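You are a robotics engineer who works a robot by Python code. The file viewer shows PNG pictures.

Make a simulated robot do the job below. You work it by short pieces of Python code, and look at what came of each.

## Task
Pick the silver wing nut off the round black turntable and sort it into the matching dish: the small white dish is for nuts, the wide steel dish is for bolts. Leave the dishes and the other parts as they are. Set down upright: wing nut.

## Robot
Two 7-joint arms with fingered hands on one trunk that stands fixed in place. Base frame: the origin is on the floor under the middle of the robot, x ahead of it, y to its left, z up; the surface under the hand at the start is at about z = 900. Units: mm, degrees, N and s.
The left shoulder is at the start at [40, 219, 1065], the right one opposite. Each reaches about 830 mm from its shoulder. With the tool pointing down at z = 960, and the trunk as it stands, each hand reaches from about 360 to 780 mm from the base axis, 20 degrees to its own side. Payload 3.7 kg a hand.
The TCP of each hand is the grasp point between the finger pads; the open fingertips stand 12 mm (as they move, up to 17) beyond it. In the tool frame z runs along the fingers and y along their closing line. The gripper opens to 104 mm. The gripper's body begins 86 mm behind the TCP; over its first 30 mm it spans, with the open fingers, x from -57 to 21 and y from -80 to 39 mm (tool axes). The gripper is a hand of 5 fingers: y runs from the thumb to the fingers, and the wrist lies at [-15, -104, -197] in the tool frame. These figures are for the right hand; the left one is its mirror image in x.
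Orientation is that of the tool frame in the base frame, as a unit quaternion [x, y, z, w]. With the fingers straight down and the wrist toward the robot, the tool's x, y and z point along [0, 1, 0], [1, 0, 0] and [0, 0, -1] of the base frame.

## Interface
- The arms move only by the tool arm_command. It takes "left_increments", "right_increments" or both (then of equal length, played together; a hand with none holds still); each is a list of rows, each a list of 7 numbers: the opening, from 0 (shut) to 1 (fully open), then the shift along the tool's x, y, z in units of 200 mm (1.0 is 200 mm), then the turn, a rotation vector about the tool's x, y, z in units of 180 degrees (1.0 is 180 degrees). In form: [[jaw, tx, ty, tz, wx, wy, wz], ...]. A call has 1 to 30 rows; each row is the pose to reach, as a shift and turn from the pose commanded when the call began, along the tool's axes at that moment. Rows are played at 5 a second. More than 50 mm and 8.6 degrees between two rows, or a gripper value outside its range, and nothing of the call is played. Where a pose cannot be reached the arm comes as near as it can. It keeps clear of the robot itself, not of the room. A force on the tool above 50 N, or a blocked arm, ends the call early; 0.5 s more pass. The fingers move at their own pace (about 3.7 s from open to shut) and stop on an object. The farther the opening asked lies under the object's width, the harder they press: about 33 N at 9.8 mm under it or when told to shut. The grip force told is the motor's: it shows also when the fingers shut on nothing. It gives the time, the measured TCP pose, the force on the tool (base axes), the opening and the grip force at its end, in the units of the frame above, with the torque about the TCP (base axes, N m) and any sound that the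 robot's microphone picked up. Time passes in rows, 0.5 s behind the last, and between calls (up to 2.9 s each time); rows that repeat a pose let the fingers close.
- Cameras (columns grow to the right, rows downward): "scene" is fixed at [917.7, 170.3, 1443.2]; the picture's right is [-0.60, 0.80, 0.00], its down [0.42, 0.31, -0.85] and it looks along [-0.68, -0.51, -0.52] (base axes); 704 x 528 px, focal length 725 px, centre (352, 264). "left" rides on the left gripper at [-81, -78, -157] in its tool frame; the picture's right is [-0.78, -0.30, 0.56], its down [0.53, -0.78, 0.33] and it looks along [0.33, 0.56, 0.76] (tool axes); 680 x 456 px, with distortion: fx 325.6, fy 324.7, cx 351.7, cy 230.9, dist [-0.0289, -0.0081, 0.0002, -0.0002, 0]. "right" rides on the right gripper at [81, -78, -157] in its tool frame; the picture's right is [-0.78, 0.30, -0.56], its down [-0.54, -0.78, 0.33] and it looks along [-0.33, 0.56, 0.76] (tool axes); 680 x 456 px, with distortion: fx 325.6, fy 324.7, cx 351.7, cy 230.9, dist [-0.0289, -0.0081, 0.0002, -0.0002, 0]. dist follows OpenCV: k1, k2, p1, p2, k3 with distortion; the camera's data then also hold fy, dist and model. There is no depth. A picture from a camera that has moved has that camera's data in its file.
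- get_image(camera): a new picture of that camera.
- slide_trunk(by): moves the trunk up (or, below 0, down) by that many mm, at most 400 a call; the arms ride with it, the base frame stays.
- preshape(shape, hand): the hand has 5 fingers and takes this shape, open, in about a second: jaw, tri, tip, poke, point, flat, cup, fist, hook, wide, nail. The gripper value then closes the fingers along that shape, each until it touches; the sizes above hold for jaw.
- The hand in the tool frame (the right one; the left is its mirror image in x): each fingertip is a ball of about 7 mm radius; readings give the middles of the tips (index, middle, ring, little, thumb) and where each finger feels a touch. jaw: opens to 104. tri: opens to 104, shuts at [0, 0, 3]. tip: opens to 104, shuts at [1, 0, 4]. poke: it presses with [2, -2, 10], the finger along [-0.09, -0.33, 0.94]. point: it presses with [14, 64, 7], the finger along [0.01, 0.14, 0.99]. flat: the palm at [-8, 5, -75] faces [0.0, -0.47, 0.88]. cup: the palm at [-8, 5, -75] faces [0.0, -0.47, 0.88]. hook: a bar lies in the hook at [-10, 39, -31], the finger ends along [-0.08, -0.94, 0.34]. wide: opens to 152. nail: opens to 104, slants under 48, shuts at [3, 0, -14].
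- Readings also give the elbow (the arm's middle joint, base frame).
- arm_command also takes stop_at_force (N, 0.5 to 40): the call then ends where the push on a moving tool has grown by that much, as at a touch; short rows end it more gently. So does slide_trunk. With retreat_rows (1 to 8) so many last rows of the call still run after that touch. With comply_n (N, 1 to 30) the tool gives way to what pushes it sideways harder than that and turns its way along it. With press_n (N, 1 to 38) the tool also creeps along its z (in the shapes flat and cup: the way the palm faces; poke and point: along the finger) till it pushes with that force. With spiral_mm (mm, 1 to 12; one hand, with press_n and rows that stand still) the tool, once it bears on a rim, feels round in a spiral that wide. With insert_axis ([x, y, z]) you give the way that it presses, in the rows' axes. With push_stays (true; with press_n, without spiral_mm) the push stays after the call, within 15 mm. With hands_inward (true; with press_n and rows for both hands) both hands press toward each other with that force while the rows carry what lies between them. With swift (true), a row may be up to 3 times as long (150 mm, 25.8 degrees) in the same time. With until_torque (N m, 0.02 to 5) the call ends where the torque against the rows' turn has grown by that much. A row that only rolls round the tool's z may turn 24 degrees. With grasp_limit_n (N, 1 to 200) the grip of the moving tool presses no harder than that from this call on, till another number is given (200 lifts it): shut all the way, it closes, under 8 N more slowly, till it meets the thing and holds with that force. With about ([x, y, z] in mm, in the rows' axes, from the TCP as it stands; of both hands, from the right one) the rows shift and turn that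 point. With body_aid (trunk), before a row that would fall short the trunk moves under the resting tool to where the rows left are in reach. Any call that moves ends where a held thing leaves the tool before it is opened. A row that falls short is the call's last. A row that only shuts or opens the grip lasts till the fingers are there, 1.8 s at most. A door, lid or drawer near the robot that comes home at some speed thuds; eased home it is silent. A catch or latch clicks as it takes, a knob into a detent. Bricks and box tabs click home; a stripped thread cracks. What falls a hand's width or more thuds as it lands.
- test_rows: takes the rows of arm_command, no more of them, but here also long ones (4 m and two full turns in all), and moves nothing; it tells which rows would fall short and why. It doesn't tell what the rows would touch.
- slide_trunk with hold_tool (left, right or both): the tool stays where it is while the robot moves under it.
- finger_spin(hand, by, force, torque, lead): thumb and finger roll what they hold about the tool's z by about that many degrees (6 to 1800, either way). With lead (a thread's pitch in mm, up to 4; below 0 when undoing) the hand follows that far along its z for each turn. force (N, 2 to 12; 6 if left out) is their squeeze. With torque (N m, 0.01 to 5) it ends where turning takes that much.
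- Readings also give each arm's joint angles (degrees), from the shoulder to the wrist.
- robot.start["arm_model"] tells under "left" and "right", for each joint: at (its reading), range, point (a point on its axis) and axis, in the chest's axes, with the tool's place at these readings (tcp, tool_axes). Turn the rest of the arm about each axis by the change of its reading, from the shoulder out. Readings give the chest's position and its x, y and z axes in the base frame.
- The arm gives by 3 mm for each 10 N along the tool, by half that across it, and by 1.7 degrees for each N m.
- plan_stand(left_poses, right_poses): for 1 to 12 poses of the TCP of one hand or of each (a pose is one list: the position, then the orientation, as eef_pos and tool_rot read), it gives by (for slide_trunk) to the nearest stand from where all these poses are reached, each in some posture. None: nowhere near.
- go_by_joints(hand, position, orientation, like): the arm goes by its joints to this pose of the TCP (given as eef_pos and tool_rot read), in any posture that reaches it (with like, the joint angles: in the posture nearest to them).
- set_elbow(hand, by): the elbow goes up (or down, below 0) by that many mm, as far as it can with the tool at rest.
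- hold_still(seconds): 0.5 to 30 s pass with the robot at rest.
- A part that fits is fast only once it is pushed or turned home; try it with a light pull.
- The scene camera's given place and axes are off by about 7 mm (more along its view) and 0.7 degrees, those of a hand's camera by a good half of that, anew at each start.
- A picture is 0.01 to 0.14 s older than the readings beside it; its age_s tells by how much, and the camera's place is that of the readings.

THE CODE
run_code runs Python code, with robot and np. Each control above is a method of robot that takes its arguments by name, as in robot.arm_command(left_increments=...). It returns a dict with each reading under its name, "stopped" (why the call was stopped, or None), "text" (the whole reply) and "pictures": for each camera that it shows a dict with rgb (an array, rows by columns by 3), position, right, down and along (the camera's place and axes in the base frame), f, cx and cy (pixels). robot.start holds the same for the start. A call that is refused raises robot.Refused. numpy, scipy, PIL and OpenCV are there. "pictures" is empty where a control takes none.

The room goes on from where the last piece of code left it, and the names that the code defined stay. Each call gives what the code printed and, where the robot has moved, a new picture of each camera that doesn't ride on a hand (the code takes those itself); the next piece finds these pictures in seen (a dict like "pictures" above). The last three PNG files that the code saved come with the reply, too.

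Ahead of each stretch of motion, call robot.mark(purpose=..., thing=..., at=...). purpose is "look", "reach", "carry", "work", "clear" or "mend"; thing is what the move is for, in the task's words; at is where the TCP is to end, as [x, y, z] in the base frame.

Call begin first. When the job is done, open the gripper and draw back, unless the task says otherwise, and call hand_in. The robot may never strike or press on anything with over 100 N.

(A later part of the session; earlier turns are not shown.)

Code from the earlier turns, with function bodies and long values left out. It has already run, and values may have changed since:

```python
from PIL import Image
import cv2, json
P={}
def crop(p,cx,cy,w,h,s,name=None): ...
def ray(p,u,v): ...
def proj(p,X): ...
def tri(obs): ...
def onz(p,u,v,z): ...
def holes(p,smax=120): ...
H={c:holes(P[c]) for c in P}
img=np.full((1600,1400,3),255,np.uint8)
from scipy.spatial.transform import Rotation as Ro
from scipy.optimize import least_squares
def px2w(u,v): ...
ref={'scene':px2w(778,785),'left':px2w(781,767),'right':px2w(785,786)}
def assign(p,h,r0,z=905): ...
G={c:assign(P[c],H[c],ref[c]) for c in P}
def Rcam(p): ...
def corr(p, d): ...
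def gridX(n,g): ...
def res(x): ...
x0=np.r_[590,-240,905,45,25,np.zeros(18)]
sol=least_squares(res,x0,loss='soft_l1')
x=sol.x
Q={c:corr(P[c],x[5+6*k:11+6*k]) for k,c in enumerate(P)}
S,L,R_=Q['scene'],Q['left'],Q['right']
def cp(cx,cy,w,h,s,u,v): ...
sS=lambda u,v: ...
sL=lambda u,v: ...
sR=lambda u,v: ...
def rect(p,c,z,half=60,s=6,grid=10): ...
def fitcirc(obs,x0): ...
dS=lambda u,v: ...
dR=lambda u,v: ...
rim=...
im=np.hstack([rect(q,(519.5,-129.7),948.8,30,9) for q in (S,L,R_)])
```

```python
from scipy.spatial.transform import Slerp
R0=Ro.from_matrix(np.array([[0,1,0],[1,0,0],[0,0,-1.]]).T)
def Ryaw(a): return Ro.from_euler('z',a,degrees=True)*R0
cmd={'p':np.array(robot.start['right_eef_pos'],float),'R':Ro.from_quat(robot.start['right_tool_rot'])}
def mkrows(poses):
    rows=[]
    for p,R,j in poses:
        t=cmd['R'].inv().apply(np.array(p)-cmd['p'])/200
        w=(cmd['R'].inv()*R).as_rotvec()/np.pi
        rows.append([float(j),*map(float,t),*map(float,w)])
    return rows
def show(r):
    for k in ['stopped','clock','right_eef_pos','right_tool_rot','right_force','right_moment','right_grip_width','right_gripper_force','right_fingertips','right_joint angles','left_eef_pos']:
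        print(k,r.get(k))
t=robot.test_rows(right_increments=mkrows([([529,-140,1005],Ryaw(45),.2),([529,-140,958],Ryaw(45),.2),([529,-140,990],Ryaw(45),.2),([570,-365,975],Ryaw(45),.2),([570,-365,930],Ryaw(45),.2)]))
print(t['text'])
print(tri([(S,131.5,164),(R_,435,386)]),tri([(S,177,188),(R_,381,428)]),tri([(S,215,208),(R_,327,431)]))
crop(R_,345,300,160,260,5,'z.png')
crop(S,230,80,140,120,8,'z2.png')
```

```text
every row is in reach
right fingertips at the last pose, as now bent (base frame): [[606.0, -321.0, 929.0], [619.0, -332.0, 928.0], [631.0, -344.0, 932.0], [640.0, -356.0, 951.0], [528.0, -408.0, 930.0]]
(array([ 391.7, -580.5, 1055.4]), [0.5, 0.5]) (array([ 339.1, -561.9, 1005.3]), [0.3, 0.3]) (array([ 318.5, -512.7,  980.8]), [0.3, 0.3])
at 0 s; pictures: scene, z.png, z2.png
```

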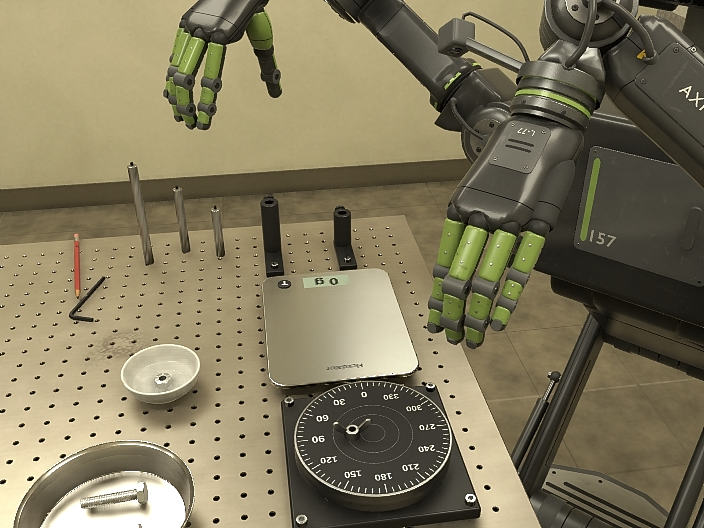

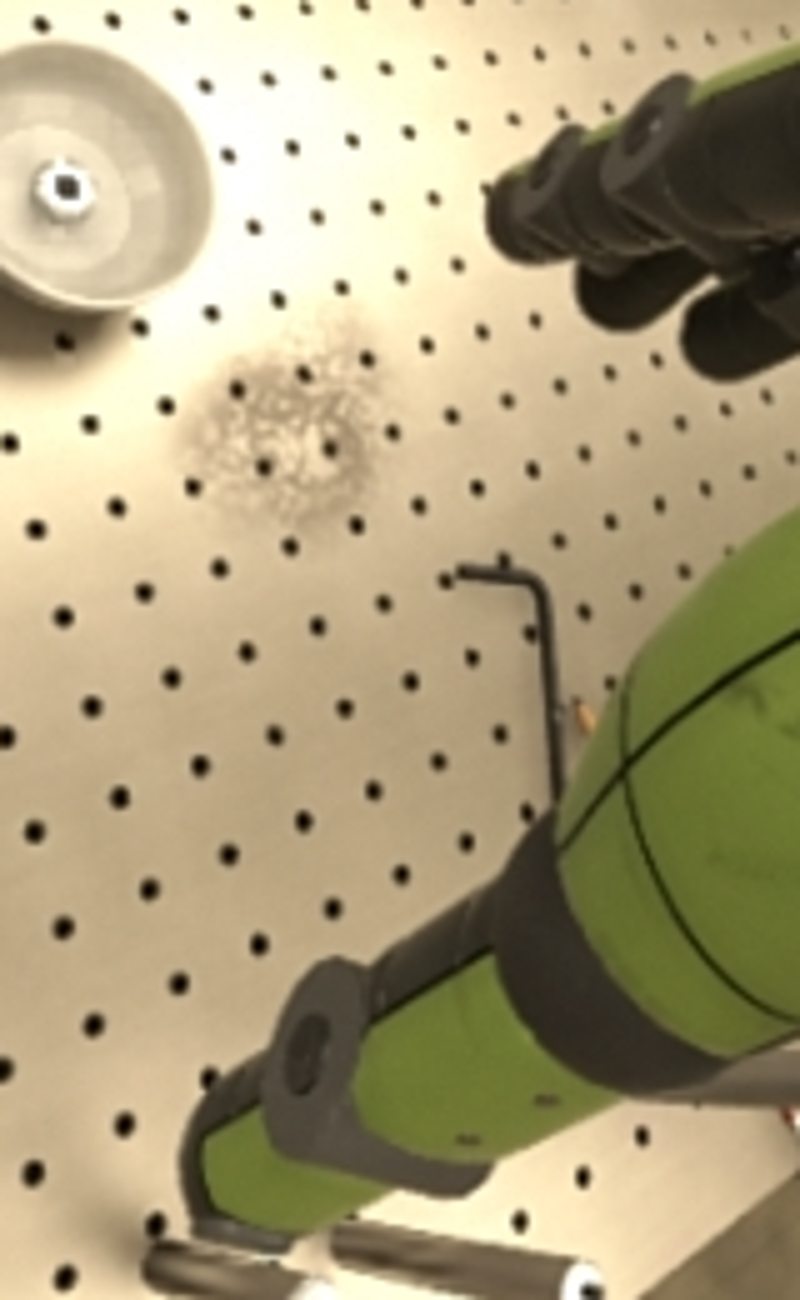

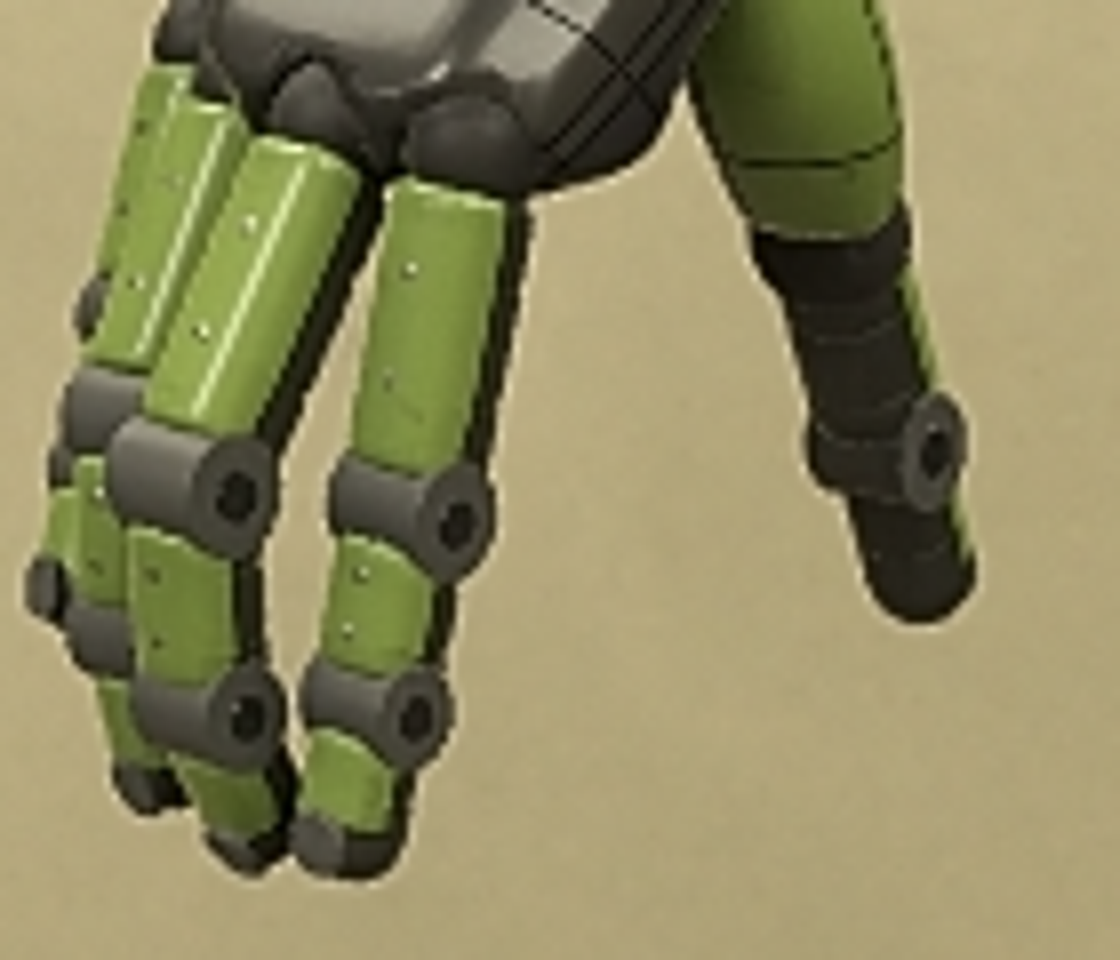

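```python
hov=np.array([528,-140,1000.])
robot.mark(purpose='reach',thing='silver wing nut',at=hov.tolist())
r=robot.preshape(shape='tip',hand='right');show(r)
def go(poses,**k):
    r=robot.arm_command(right_increments=mkrows(poses),**k)
    if r['stopped'] is None: cmd['p']=np.array(poses[-1][0],float);cmd['R']=poses[-1][1]
    else: cmd['p']=np.array(r['right_eef_pos'],float);cmd['R']=Ro.from_quat(r['right_tool_rot'])
    return r
ss=lambda t:t*t*(3-2*t)
p0=cmd['p'].copy();pc=np.array([520,-160,1075.]);sl=Slerp([0,1],Ro.concatenate([cmd['R'],Ryaw(45)]))
N=16;poses=[]
for i in range(1,N+1):
    s=ss(i/N);poses.append(((1-s)**2*p0+2*s*(1-s)*pc+s*s*hov,sl(s),max(0.15,1-0.85*i/13)))
r=go(poses);show(r);print(r['text'])
def snap():
    D={}
    for c in ['scene','left','right']:
        rr=robot.get_image(camera=c);D[c]=rr['pictures'][c]
    return D
P1=snap();r1=r
for c in ['left','right']:
    im=Image.fromarray(P1[c]['rgb']);im.resize((im.width*2,im.height*2),Image.LANCZOS).save(c+'.png')
```

```text
stopped None
clock 0.9
right_eef_pos [378.0, -387.1, 1170.2]
right_tool_rot [0.707, 0.707, 0.0, -0.002]
right_force [-0.4, -0.3, -0.1]
right_moment [-0.02, -0.02, 0.01]
right_grip_width 103.6
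right_gripper_force 0.1
right_fingertips [[0.5, 57.2, 3.2], [-9.0, -4.2, -41.6], [-25.4, -8.6, -51.2], [-35.5, -8.7, -55.8], [-0.1, -59.6, 1.5]]
right_joint angles [10.2, 120.1, 25.0, 99.8, 115.7, -81.0, 21.1]
left_eef_pos [465.3, -36.8, 1112.0]
stopped None
clock 5.2
right_eef_pos [527.8, -140.9, 1000.3]
right_tool_rot [0.382, 0.924, -0.002, 0.003]
right_force [-0.9, -0.7, -0.5]
right_moment [0.02, 0.0, 0.04]
right_grip_width 16.4
right_gripper_force 0.0
right_fingertips [[0.8, 15.2, 3.2], [-7.8, -2.5, -46.9], [-25.3, -6.8, -55.5], [-35.3, -8.0, -61.5], [0.4, -16.1, 2.8]]
right_joint angles [-47.6, 140.4, 54.0, 94.9, 122.3, -45.7, -3.0]
left_eef_pos [465.4, -36.8, 1111.9]
clock: 5.2
left_eef_pos: [465.4, -36.8, 1111.9]
left_tool_rot: [0.707, 0.707, -0.001, -0.001]
left_force: [-0.9, -0.3, -0.6]
left_moment: [0.0, -0.01, -0.02]
left_grip_width: 103.6
left_gripper_force: 0.0
left_shape: jaw
left_fingertips: [[-6.9, 57.9, 3.2], [11.0, 58.5, 3.8], [27.9, 60.1, 0.3], [43.5, 57.1, -18.8], [0.3, -58.7, 1.6]]
left_joint angles: [104.5, 4.3, -59.3, 87.0, 63.4, -115.3, 70.4]
left_elbow: [347.5, 225.5, 1153.8]
right_eef_pos: [527.8, -140.9, 1000.3]
right_tool_rot: [0.382, 0.924, -0.002, 0.003]
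right_force: [-0.9, -0.7, -0.5]
right_moment: [0.02, 0.0, 0.04]
right_grip_width: 16.4
right_gripper_force: 0.0
right_shape: tip
right_fingertips: [[0.8, 15.2, 3.2], [-7.8, -2.5, -46.9], [-25.3, -6.8, -55.5], [-35.3, -8.0, -61.5], [0.4, -16.1, 2.8]]
right_joint angles: [-47.6, 140.4, 54.0, 94.9, 122.3, -45.7, -3.0]
right_elbow: [235.0, -405.8, 1226.7]
right joints allow a turn about the tool's z of: [60.0, -50.0]
trunk travel left (down, up): [-302.0, 169.0]
chest position: [1.8, -0.2, 1063.3]
chest axes: [[1.0, 0.0, -0.0021], [0.0, 1.0, 0.0011], [0.0021, -0.0011, 1.0]]
at 5 s; pictures: scene, left.png, right.png
```

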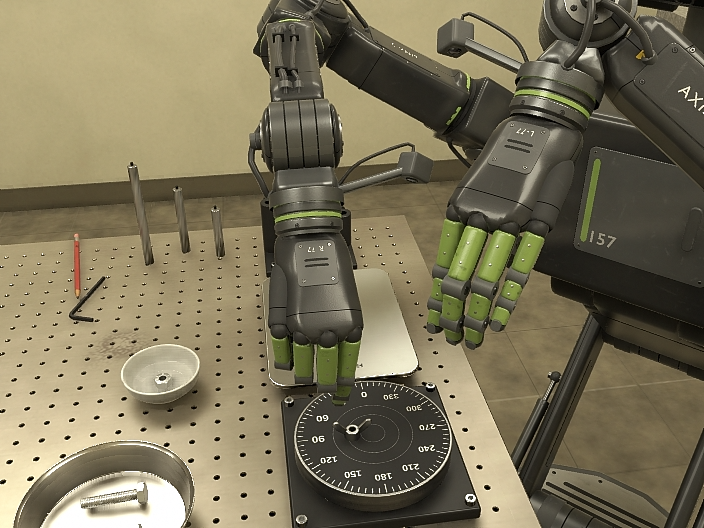

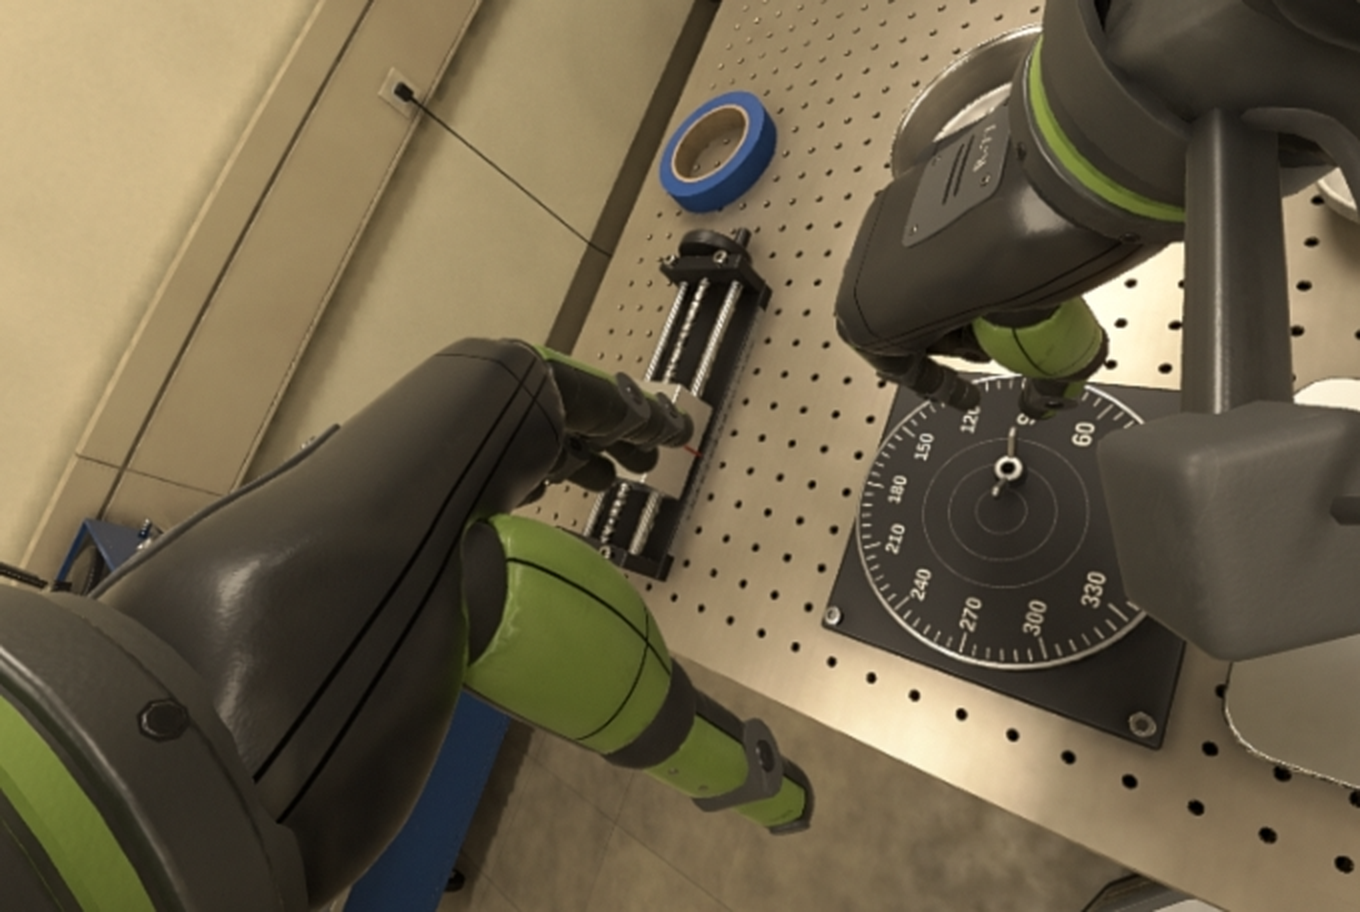

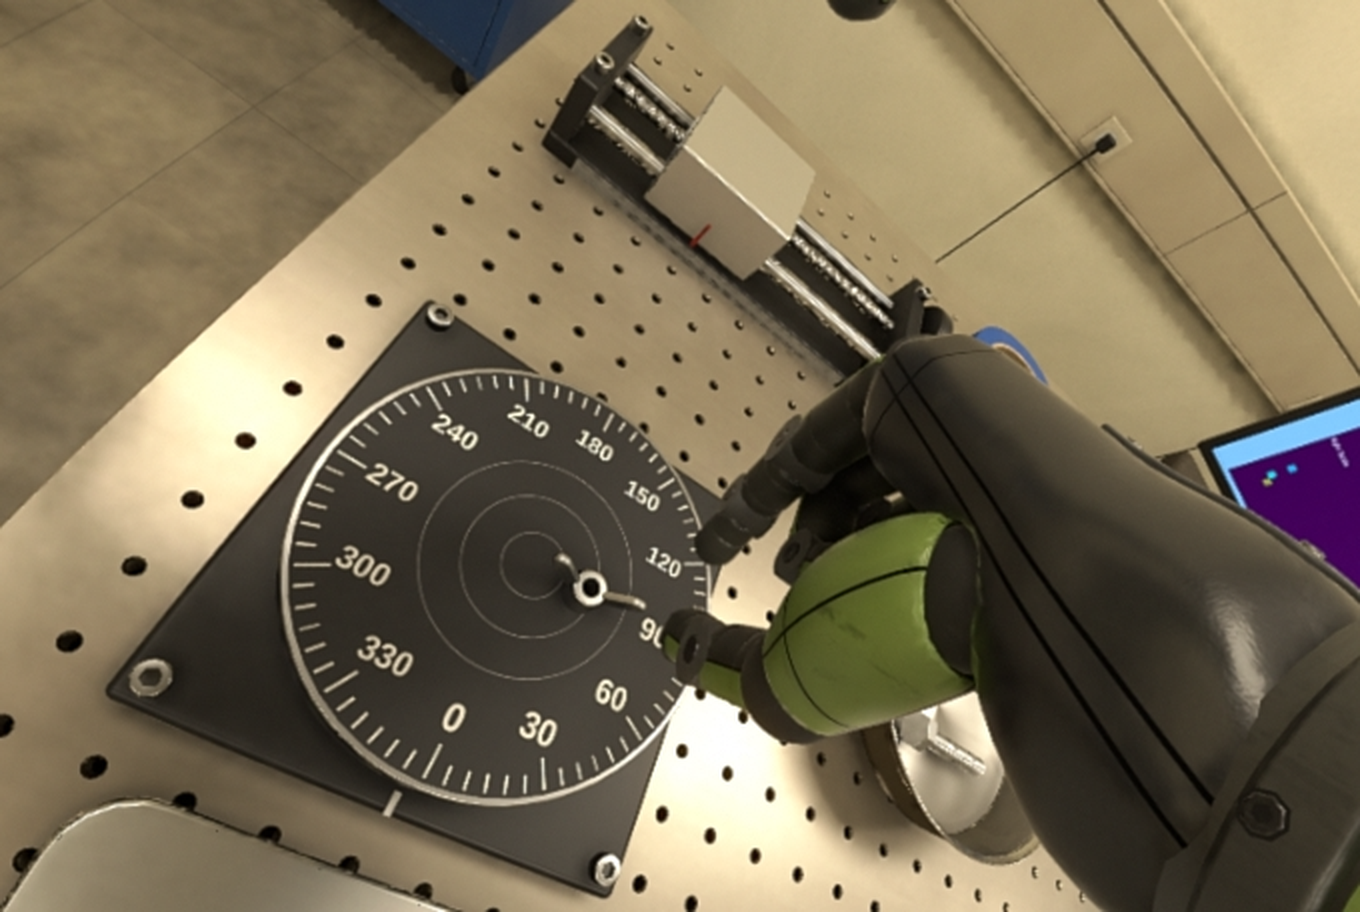

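```python
def match(q,g,tol=7):
    h=holes(q,260)
    X=np.array([onz(q,u,v,g[2])[:2] for u,v,a in h])
    c,s=np.cos(np.radians(g[3])),np.sin(np.radians(g[3]))
    ij=(X-g[:2])@np.array([[c,-s],[s,c]])/g[4];n=np.round(ij)
    ok=(np.linalg.norm(ij-n,axis=1)*25<tol)&(np.linalg.norm(n,axis=1)<17)
    return n[ok],h[ok,:2]
def pnp(q,g):
    n,uv=match(q,g)
    for it in range(2):
        s=least_squares(lambda d:(proj(corr(q,d),gridX(n,g))-uv).ravel()/0.3,np.zeros(6),loss='soft_l1')
        e=np.linalg.norm(s.fun.reshape(-1,2),axis=1)*0.3;ok=e<0.7;n,uv=n[ok],uv[ok]
    return corr(q,s.x),n,uv,s.x,e.mean()
cams=['scene','left','right']
g=x[:5].copy();D={c:x[5+6*k:11+6*k] for k,c in enumerate(cams)}
views=[]
def addviews(PP):
    for c in PP:
        q,n,uv,d,e=pnp(corr(PP[c],D[c]),g);print(c,len(n),d,round(e,2));views.append((c,PP[c],n,uv))
addviews(P);addviews(P1)
def ba(sp=0.3):
    def res(x):
        r=[]
        for i,(c,p,n,uv) in enumerate(views):
            k=cams.index(c);e=x[23+6*i:29+6*i];q=corr(p,x[5+6*k:11+6*k]+e)
            r+=list(((proj(q,gridX(n,x[:5]))-uv)/0.4).ravel())
            r+=list(e/np.array([.5,.5,.5,.1,.1,.1])/(0.1 if c=='scene' else 1))
        for k,c in enumerate(cams):
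            r+=list(x[5+6*k:11+6*k]/(np.array([4,4,7,.4,.4,.4])*(1 if c=='scene' else .6)))
        r.append((x[4]-25)/sp)
        return np.array(r)
    s=least_squares(res,np.r_[g,*[D[c] for c in cams],np.zeros(6*len(views))],loss='soft_l1')
    print(s.x[:5],np.sqrt(np.diag(np.linalg.inv(s.jac.T@s.jac)))[:5]);print(s.x[5:].reshape(-1,6))
    return s.x
xa=ba();xb=ba(0.005)
g=xb[:5].copy();D={c:xb[5+6*k:11+6*k] for k,c in enumerate(cams)}
Q0={c:pnp(corr(P[c],D[c]),g)[0] for c in cams};Q1={c:pnp(corr(P1[c],D[c]),g)[0] for c in cams}
S,L,R_=[Q0[c] for c in cams]
top=tri([sS(404,312),sL(1199,319),sR(393,910)])[0];wf=tri([sS(238,252),sL(1219,138),sR(553,863)])[0];wn=tri([sS(563,216),sL(1135,436),sR(220,848)])[0]
ttc=tri([sS(607,350),sL(1166,530),sR(180,950)])[0]
hexn=tri([(S,*cp(160,374,100,80,10,525,441)),(R_,*cp(280,206,80,60,10,385,315))])[0]
print(top,wf,wn,ttc,hexn)
def tips(r):
    R=Ro.from_quat(r['right_tool_rot']);return R.apply(np.array(r['right_fingertips'])[[0,4]])+r['right_eef_pos']
def over(q,c3,w,h,s,balls=[],pts=[],gam=0.6):
    u,v=np.round(proj(q,c3)[0]).astype(int)
    im=np.array(crop(q,u,v,w,h,s));im=(255*(im/255.)**gam).astype(np.uint8)
    f=lambda X:tuple(np.round((proj(q,X)[0]-[u-w//2,v-h//2]+0.5)*s).astype(int).tolist())
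    for B,rad in balls:
        d=B-q['position'];d/=np.linalg.norm(d);a=np.cross(d,[0,0,1]);a/=np.linalg.norm(a);b=np.cross(d,a)
        for t in np.linspace(0,2*np.pi,30): cv2.circle(im,f(B+rad*(a*np.cos(t)+b*np.sin(t))),2,(255,0,0),-1)
    for X in pts: cv2.circle(im,f(X),2,(0,80,255),-1)
    return im
T=tips(r1);print(T)
bl=[(T[0],7),(T[1],7.8)]
Image.fromarray(over(Q1['right'],(T.mean(0)+top)/2,150,130,9,bl,[top,wf,wn])).save('a.png')
Image.fromarray(np.hstack([over(Q1[c],(T.mean(0)+top)/2,80,90,10,bl,[top,wf,wn]) for c in ['scene','left']])).save('b.png')
```

```text
scene 168 [-0.01 -0.02 -0.01 -0.    0.   -0.  ] 0.11
left 153 [-0.01  0.02  0.02  0.    0.   -0.  ] 0.1
right 233 [-0.03 -0.07 -0.05 -0.01  0.   -0.  ] 0.14
scene 169 [ 0.07 -0.06  0.09 -0.01 -0.    0.  ] 0.11
left 91 [-0.3   0.75  1.   -0.02  0.03  0.05] 0.1
right 70 [ 2.12  2.18 -1.95  0.01 -0.05 -0.03] 0.15
[ 595.44 -240.93  901.56   44.86   25.48] [1.91 1.53 2.74 0.17 0.1 ]
[[-1.29 -1.38 -8.46 -0.5   0.11  0.42]
 [-0.25  1.32 -4.26  0.62  0.06 -0.18]
 [-1.92  0.95  0.53  0.33  0.03 -0.12]
 [-0.   -0.   -0.    0.    0.    0.  ]
 [ 0.04 -0.23 -0.47  0.04  0.   -0.05]
 [-0.13 -0.06  0.07  0.01  0.02  0.01]
 [-0.   -0.    0.   -0.    0.    0.  ]
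 [-0.05  0.31  0.38  0.    0.01  0.02]
 [ 0.06  0.1  -0.06  0.02 -0.02 -0.03]]
[ 588.56 -238.54  908.47   44.78   25.  ] [1.55 2.04 3.55 0.18 0.01]
[[ 1.57 -5.6   4.71 -0.5   0.18  0.45]
 [ 0.29  3.69 -5.67  0.66  0.09 -0.13]
 [-4.17  0.2  -1.74  0.29  0.06 -0.07]
 [ 0.   -0.   -0.    0.    0.    0.  ]
 [ 0.06 -0.21 -0.48  0.04  0.01 -0.05]
 [-1.91 -0.07  1.01  0.    0.01  0.01]
 [ 0.   -0.    0.   -0.    0.    0.  ]
 [-0.05  0.35  0.37  0.    0.01  0.02]
 [ 0.64  0.08 -1.4   0.03 -0.   -0.02]]
[ 514.5 -128.4  952.1] [ 525.1 -139.2  961.9] [ 503.6 -117.7  961.9] [ 500.5 -114.7  944. ] [ 551.8 -356.4  924.4]
[[ 537.98 -129.59  997.07]
 [ 516.16 -152.03  997.52]]
at 5 s; pictures: a.png, b.png
```

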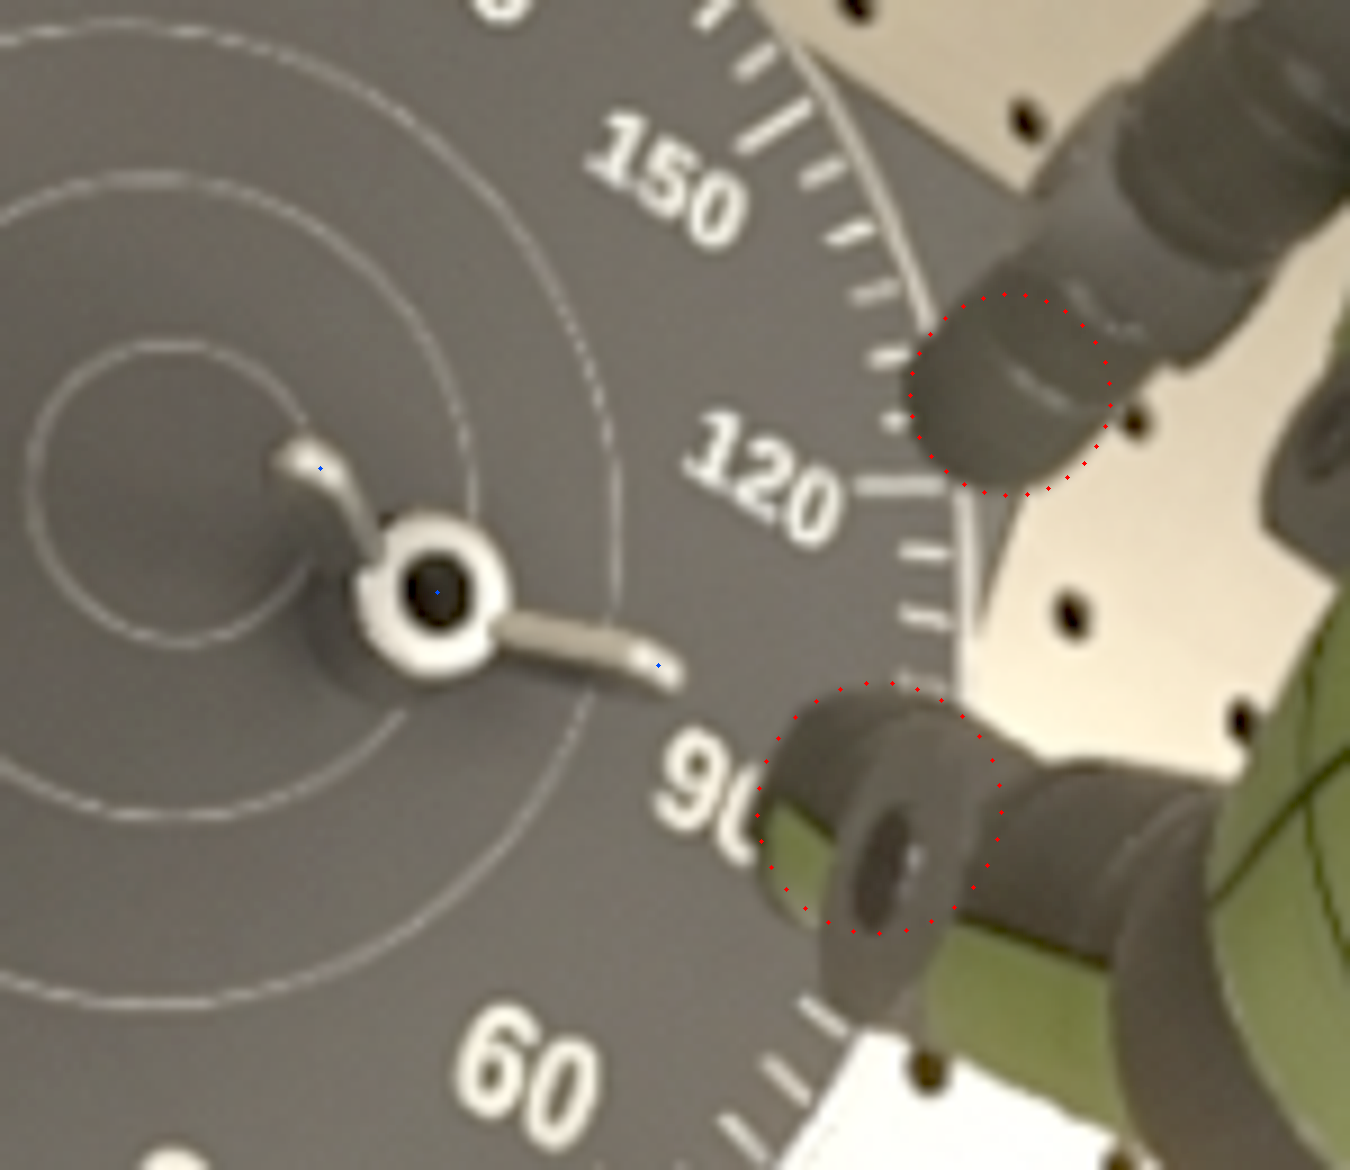

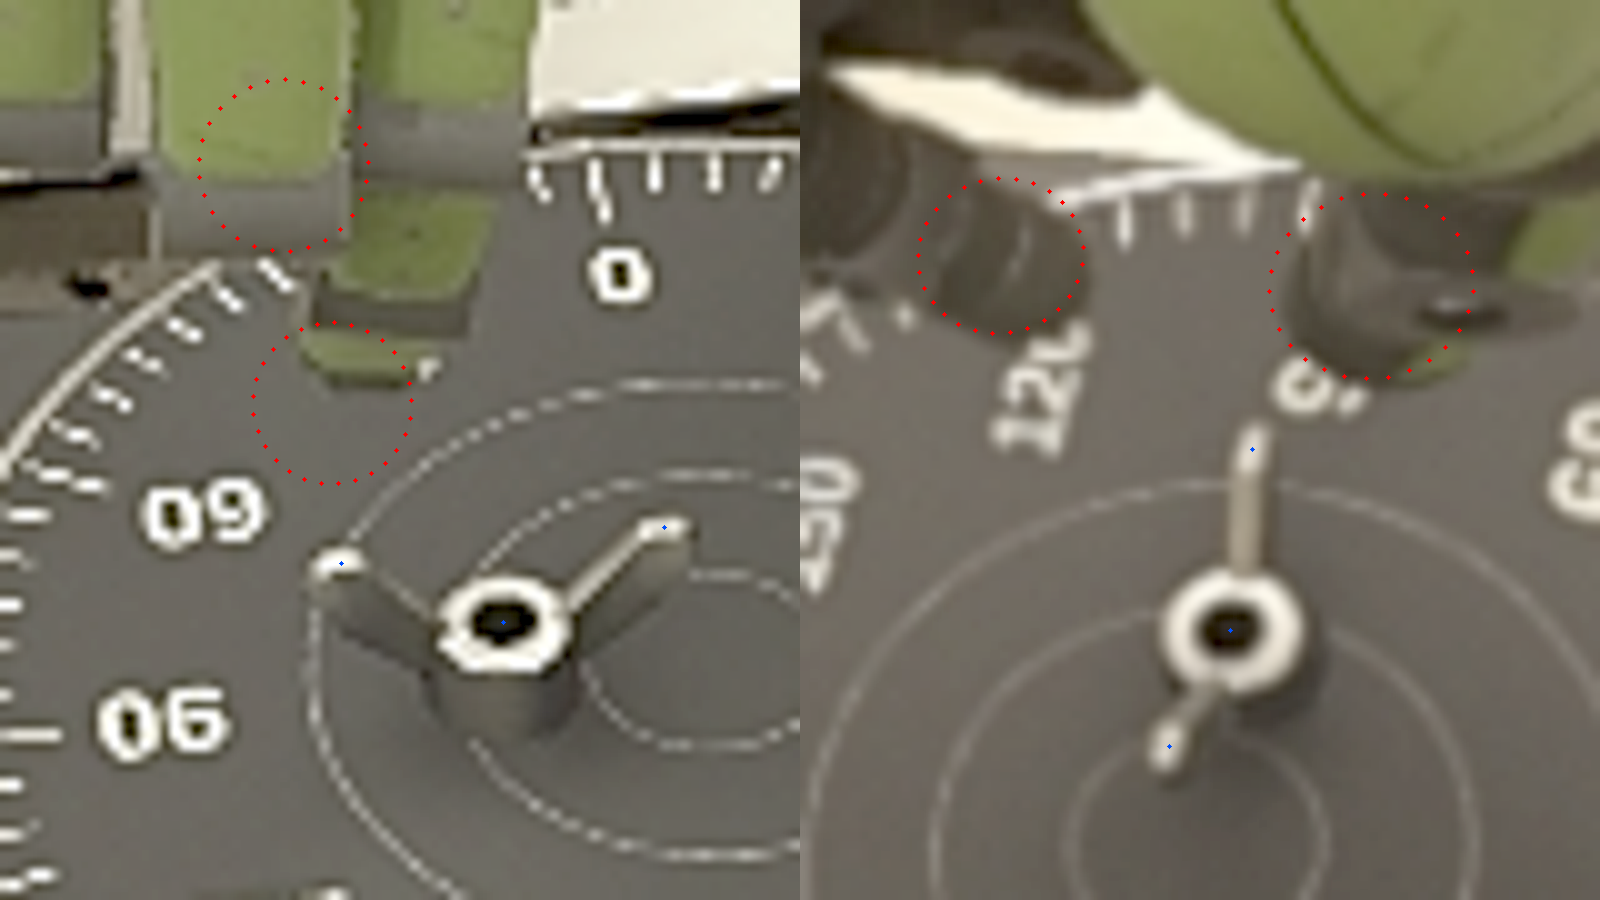

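```python
extra=[] # (view index, 3D point, pixel, sigma)
def ba(s0=25.4,sp=0.005):
    def res(x):
        r=[];qs=[]
        for i,(c,p,n,uv) in enumerate(views):
            k=cams.index(c);e=x[23+6*i:29+6*i];q=corr(p,x[5+6*k:11+6*k]+e);qs.append(q)
            r+=list(((proj(q,gridX(n,x[:5]))-uv)/0.4).ravel())
            r+=list(e/np.array([.5,.5,.5,.1,.1,.1])/(0.1 if c=='scene' else 1))
        for k,c in enumerate(cams):
            r+=list(x[5+6*k:11+6*k]/(np.array([4,4,7,.4,.4,.4])*(1 if c=='scene' else .6)))
        for i,X,uv,sg in extra: r+=list((proj(qs[i],X)[0]-uv)/sg)
        r.append((x[4]-s0)/sp)
        return np.array(r)
    s=least_squares(res,np.r_[g,*[D[c] for c in cams],np.zeros(6*len(views))])
    print(s.x[:5],np.sqrt(np.diag(np.linalg.inv(s.jac.T@s.jac)))[:5]);print(s.x[5:].reshape(-1,6))
    return s.x
extra=[(5,T[0],proj(Q1['right'],T[0])[0]+[-0.8,-0.3],0.7),(5,T[1],proj(Q1['right'],T[1])[0]+[-0.6,0.3],0.9),
       (4,T[0],proj(Q1['left'],T[0])[0]+[1.2,0.9],0.7),(4,T[1],proj(Q1['left'],T[1])[0]+[1.2,1.0],0.9)]
_=ba(25.4,0.3)
xb=ba()
def upd(xb):
    global g,D,Q0,Q1,S,L,R_,top,wf,wn,ttc,hexn
    g=xb[:5].copy();D={c:xb[5+6*k:11+6*k] for k,c in enumerate(cams)}
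    Q0={c:pnp(corr(P[c],D[c]),g)[0] for c in cams};Q1={c:pnp(corr(P1[c],D[c]),g)[0] for c in cams}
    S,L,R_=[Q0[c] for c in cams]
    top=tri([sS(404,312),sL(1199,319),sR(393,910)])[0];wf=tri([sS(238,252),sL(1219,138),sR(553,863)])[0];wn=tri([sS(563,216),sL(1135,436),sR(220,848)])[0]
    ttc=tri([sS(607,350),sL(1166,530),sR(180,950)])[0]
    hexn=tri([(S,*cp(160,374,100,80,10,525,441)),(R_,*cp(280,206,80,60,10,385,315))])[0]
    print(top,wf,wn,ttc,hexn)
upd(xb)
Image.fromarray(over(Q1['right'],(T.mean(0)+top)/2,150,130,9,bl,[top,wf,wn])).save('a.png')
Image.fromarray(np.hstack([over(Q1[c],(T.mean(0)+top)/2,80,90,10,bl,[top,wf,wn]) for c in ['scene','left']])).save('b.png')
def planeview(p,o,ax,ay,half=25,s=16,gam=0.7,gain=1):
    n=2*half*s;a=(np.arange(n)+0.5)/s-half;A,B=np.meshgrid(a,-a)
    X=o+A.reshape(-1,1)*ax+B.reshape(-1,1)*ay
    uv=proj(p,X).reshape(n,n,2).astype(np.float32)
    im=cv2.remap(p['rgb'],uv[...,0],uv[...,1],cv2.INTER_CUBIC);im=(255*np.clip(gain*im/255.,0,1)**gam).astype(np.uint8)
    for i in range(-half,half+1,5):
        for j in range(-half,half+1,5): cv2.circle(im,((i+half)*s,(j+half)*s),3 if i==j==0 else 1,(255,0,0),-1)
    return im
wd=(wf-wn)/np.linalg.norm(wf-wn);print(np.degrees(np.arctan2(wd[1],wd[0])))
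Image.fromarray(np.hstack([planeview(q,top,wd,np.array([0,0,1.]),gam=1.3,gain=2.8) for q in (S,R_)])).save('c.png')
```

```text
[ 594.58 -240.42  901.09   44.9    25.45] [1.19 0.45 1.74 0.11 0.07]
[[-0.19 -0.99 -6.96 -0.5   0.08  0.39]
 [ 0.28  2.26 -3.87  0.57  0.05 -0.2 ]
 [-2.9   1.21  0.79  0.34  0.02 -0.15]
 [-0.   -0.   -0.    0.    0.    0.  ]
 [ 0.04 -0.23 -0.46  0.07  0.01 -0.05]
 [-0.13  0.08  0.15  0.02  0.03  0.  ]
 [ 0.   -0.    0.   -0.    0.    0.  ]
 [-0.03  0.33  0.4   0.03  0.    0.02]
 [ 0.01 -0.03 -0.14  0.04 -0.02 -0.03]]
[ 594.02 -240.22  901.91   44.89   25.4 ] [0.75 0.32 1.11 0.11 0.  ]
[[-0.01 -1.5  -5.82 -0.5   0.09  0.4 ]
 [ 0.23  2.34 -4.08  0.57  0.06 -0.2 ]
 [-3.03  1.07  0.49  0.34  0.02 -0.15]
 [-0.   -0.   -0.    0.    0.    0.  ]
 [ 0.04 -0.23 -0.46  0.07  0.   -0.05]
 [-0.24  0.05  0.26  0.02  0.02  0.  ]
 [ 0.   -0.    0.   -0.    0.    0.  ]
 [-0.03  0.33  0.4   0.03  0.    0.02]
 [ 0.11  0.   -0.25  0.04 -0.02 -0.03]]
[ 518.5 -128.4  946.3] [ 529.4 -139.4  956.2] [ 507.5 -117.6  956.2] [ 504.3 -114.5  938.1] [ 556.9 -360.1  918.1]
-44.86888860525284
at 5 s; pictures: a.png, b.png, c.png
```

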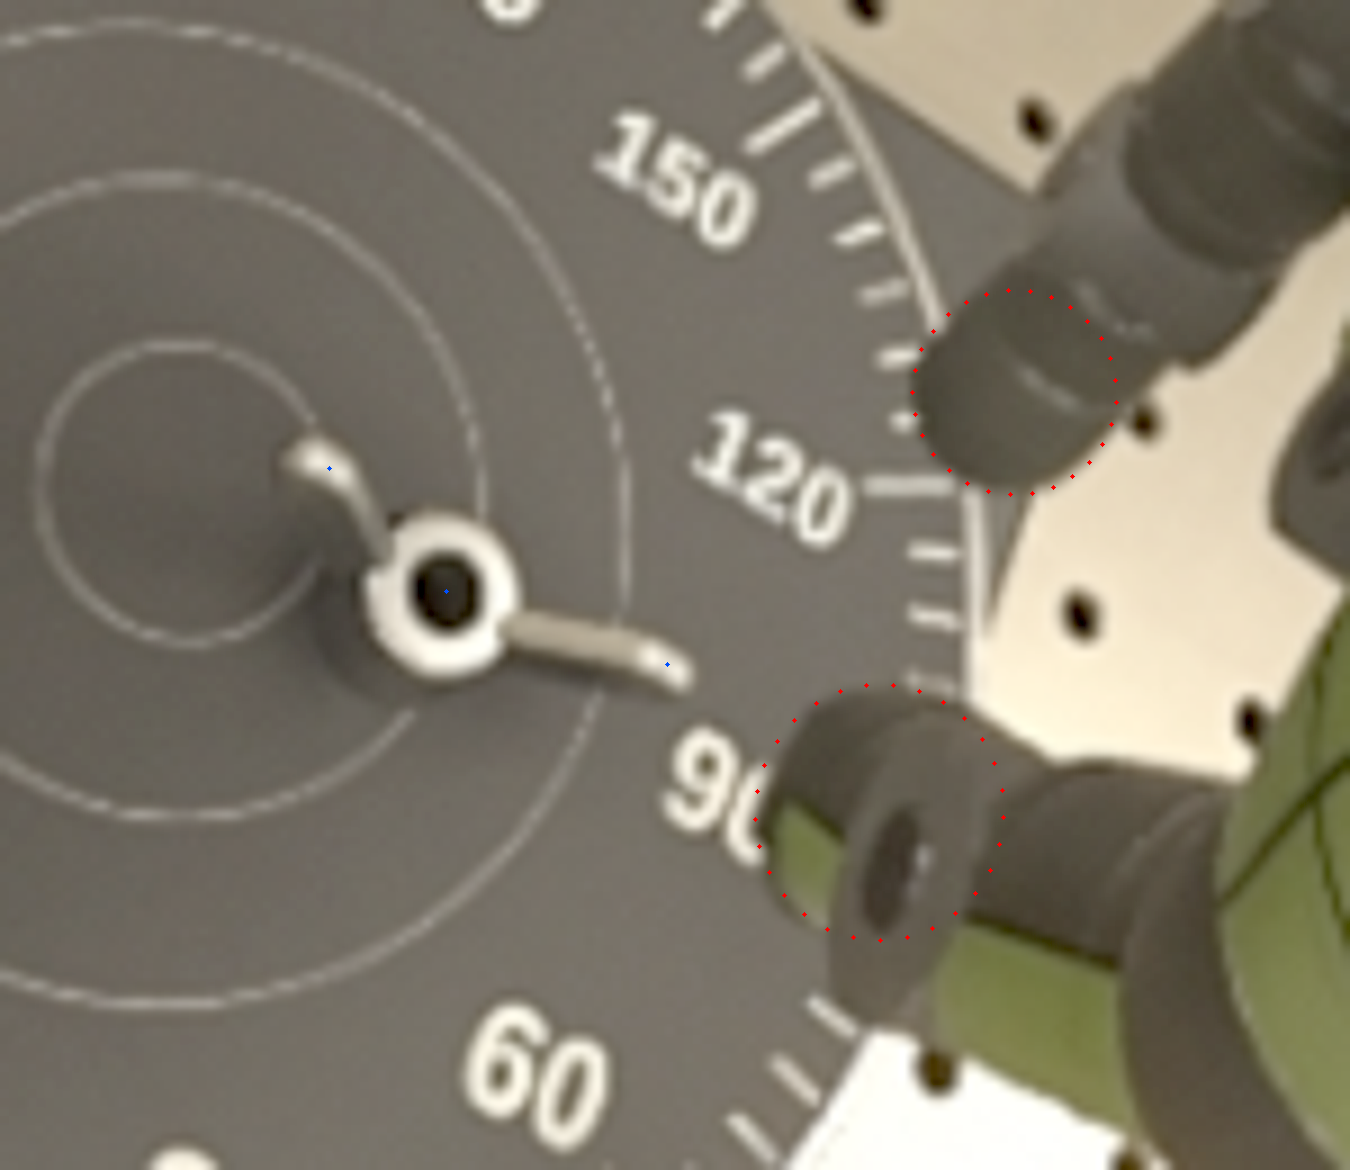

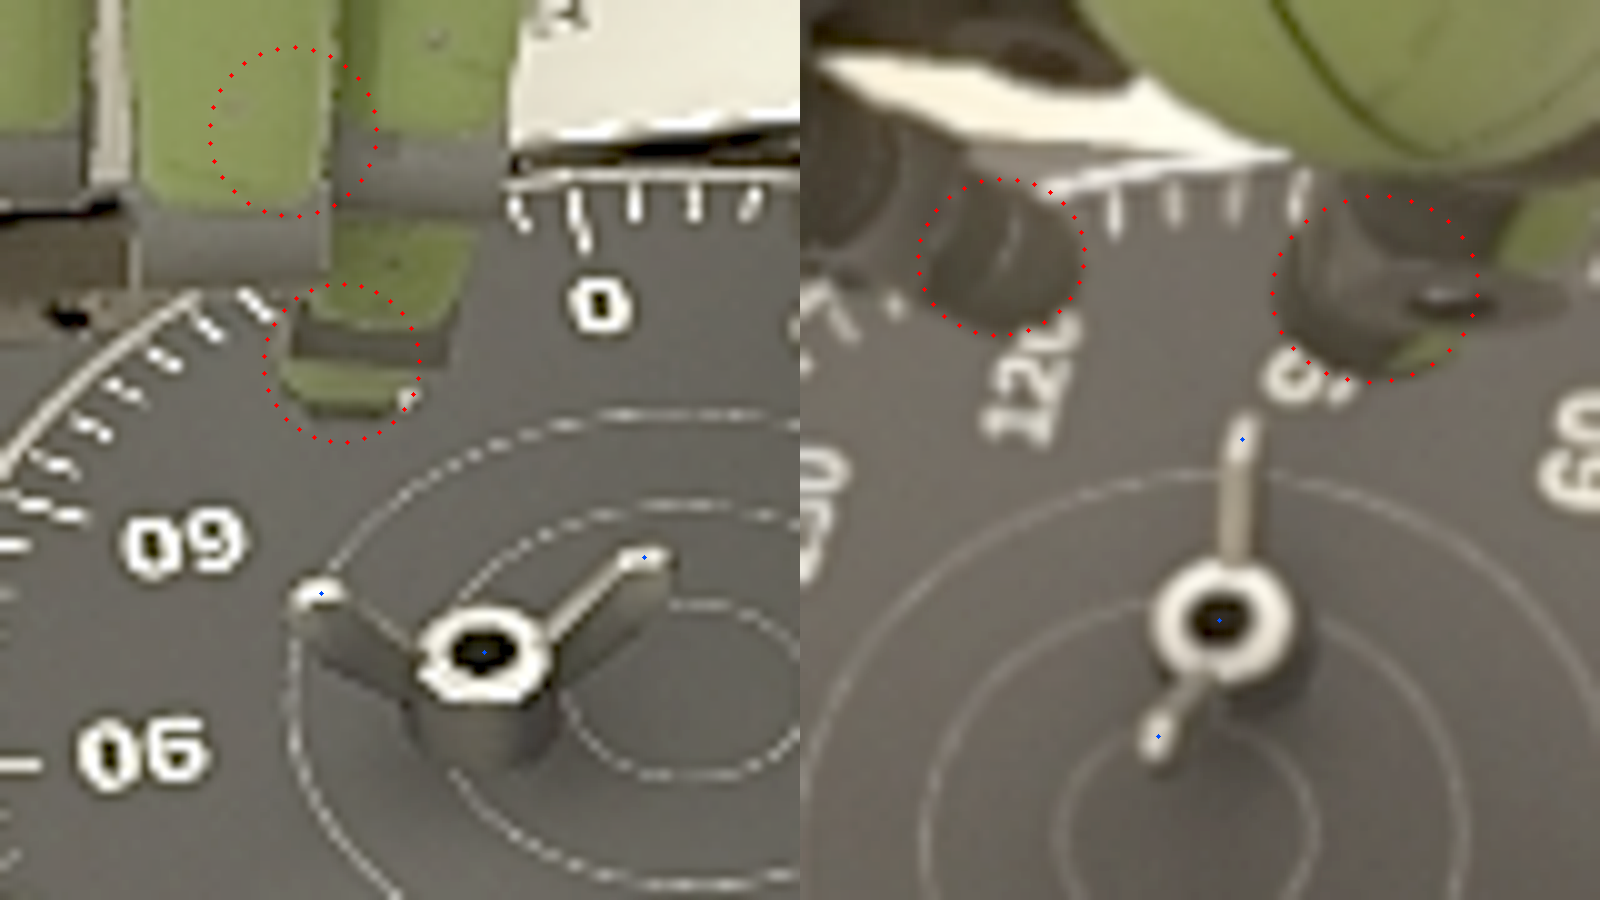

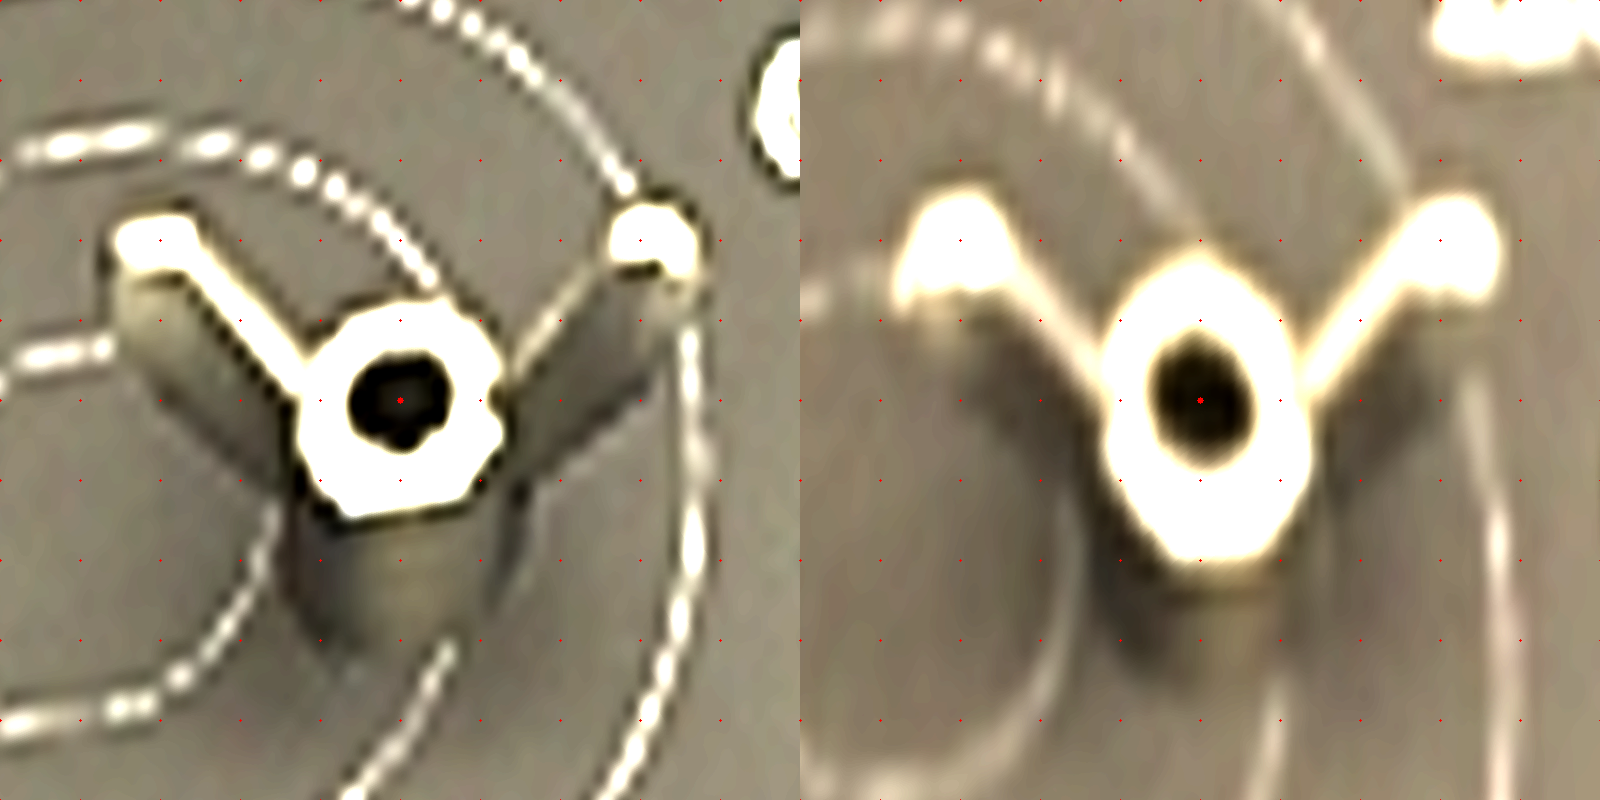

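```python
extra.append((3,T[0],proj(Q1['scene'],T[0])[0]+[0.4,-1.7],0.7))
xb=ba();upd(xb)
Rt=Ro.from_quat(r1['right_tool_rot']);pt=np.array(r1['right_eef_pos'])
ex,ey,ez=Rt.as_matrix().T
Image.fromarray(np.hstack([planeview(q,pt+ex*8-ez*25,ey,-ez,half=65,s=7,gam=0.8,gain=1.8) for q in (Q1['right'],Q1['left'])])).save('c.png')
im=np.array(crop(Q1['right'],390,275,150,210,6));Image.fromarray((255*(im/255.)**0.55).astype(np.uint8)).save('a.png')
im=np.hstack([np.array(crop(Q1['left'],490,180,150,110,6)),np.array(crop(Q1['scene'],330,365,110,110,6))]);Image.fromarray((255*(im/255.)**0.55).astype(np.uint8)).save('b.png')
```

```text
[ 594.7  -240.23  900.83   44.9    25.4 ] [0.42 0.3  0.53 0.11 0.  ]
[[-0.33 -0.31 -5.71 -0.5   0.08  0.39]
 [ 0.67  2.17 -2.92  0.57  0.05 -0.21]
 [-3.24  1.13  1.72  0.34  0.02 -0.15]
 [-0.   -0.   -0.    0.   -0.   -0.  ]
 [ 0.04 -0.23 -0.45  0.07  0.01 -0.05]
 [-0.37 -0.13  0.27  0.02  0.02  0.  ]
 [ 0.    0.    0.   -0.    0.    0.  ]
 [-0.02  0.33  0.41  0.03  0.    0.02]
 [ 0.23  0.18 -0.24  0.04 -0.02 -0.03]]
[ 519.2 -128.4  945.2] [ 530.1 -139.4  955.2] [ 508.2 -117.6  955.1] [ 505.  -114.6  937. ] [ 557.6 -360.1  917. ]
at 5 s; pictures: c.png, a.png, b.png
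```

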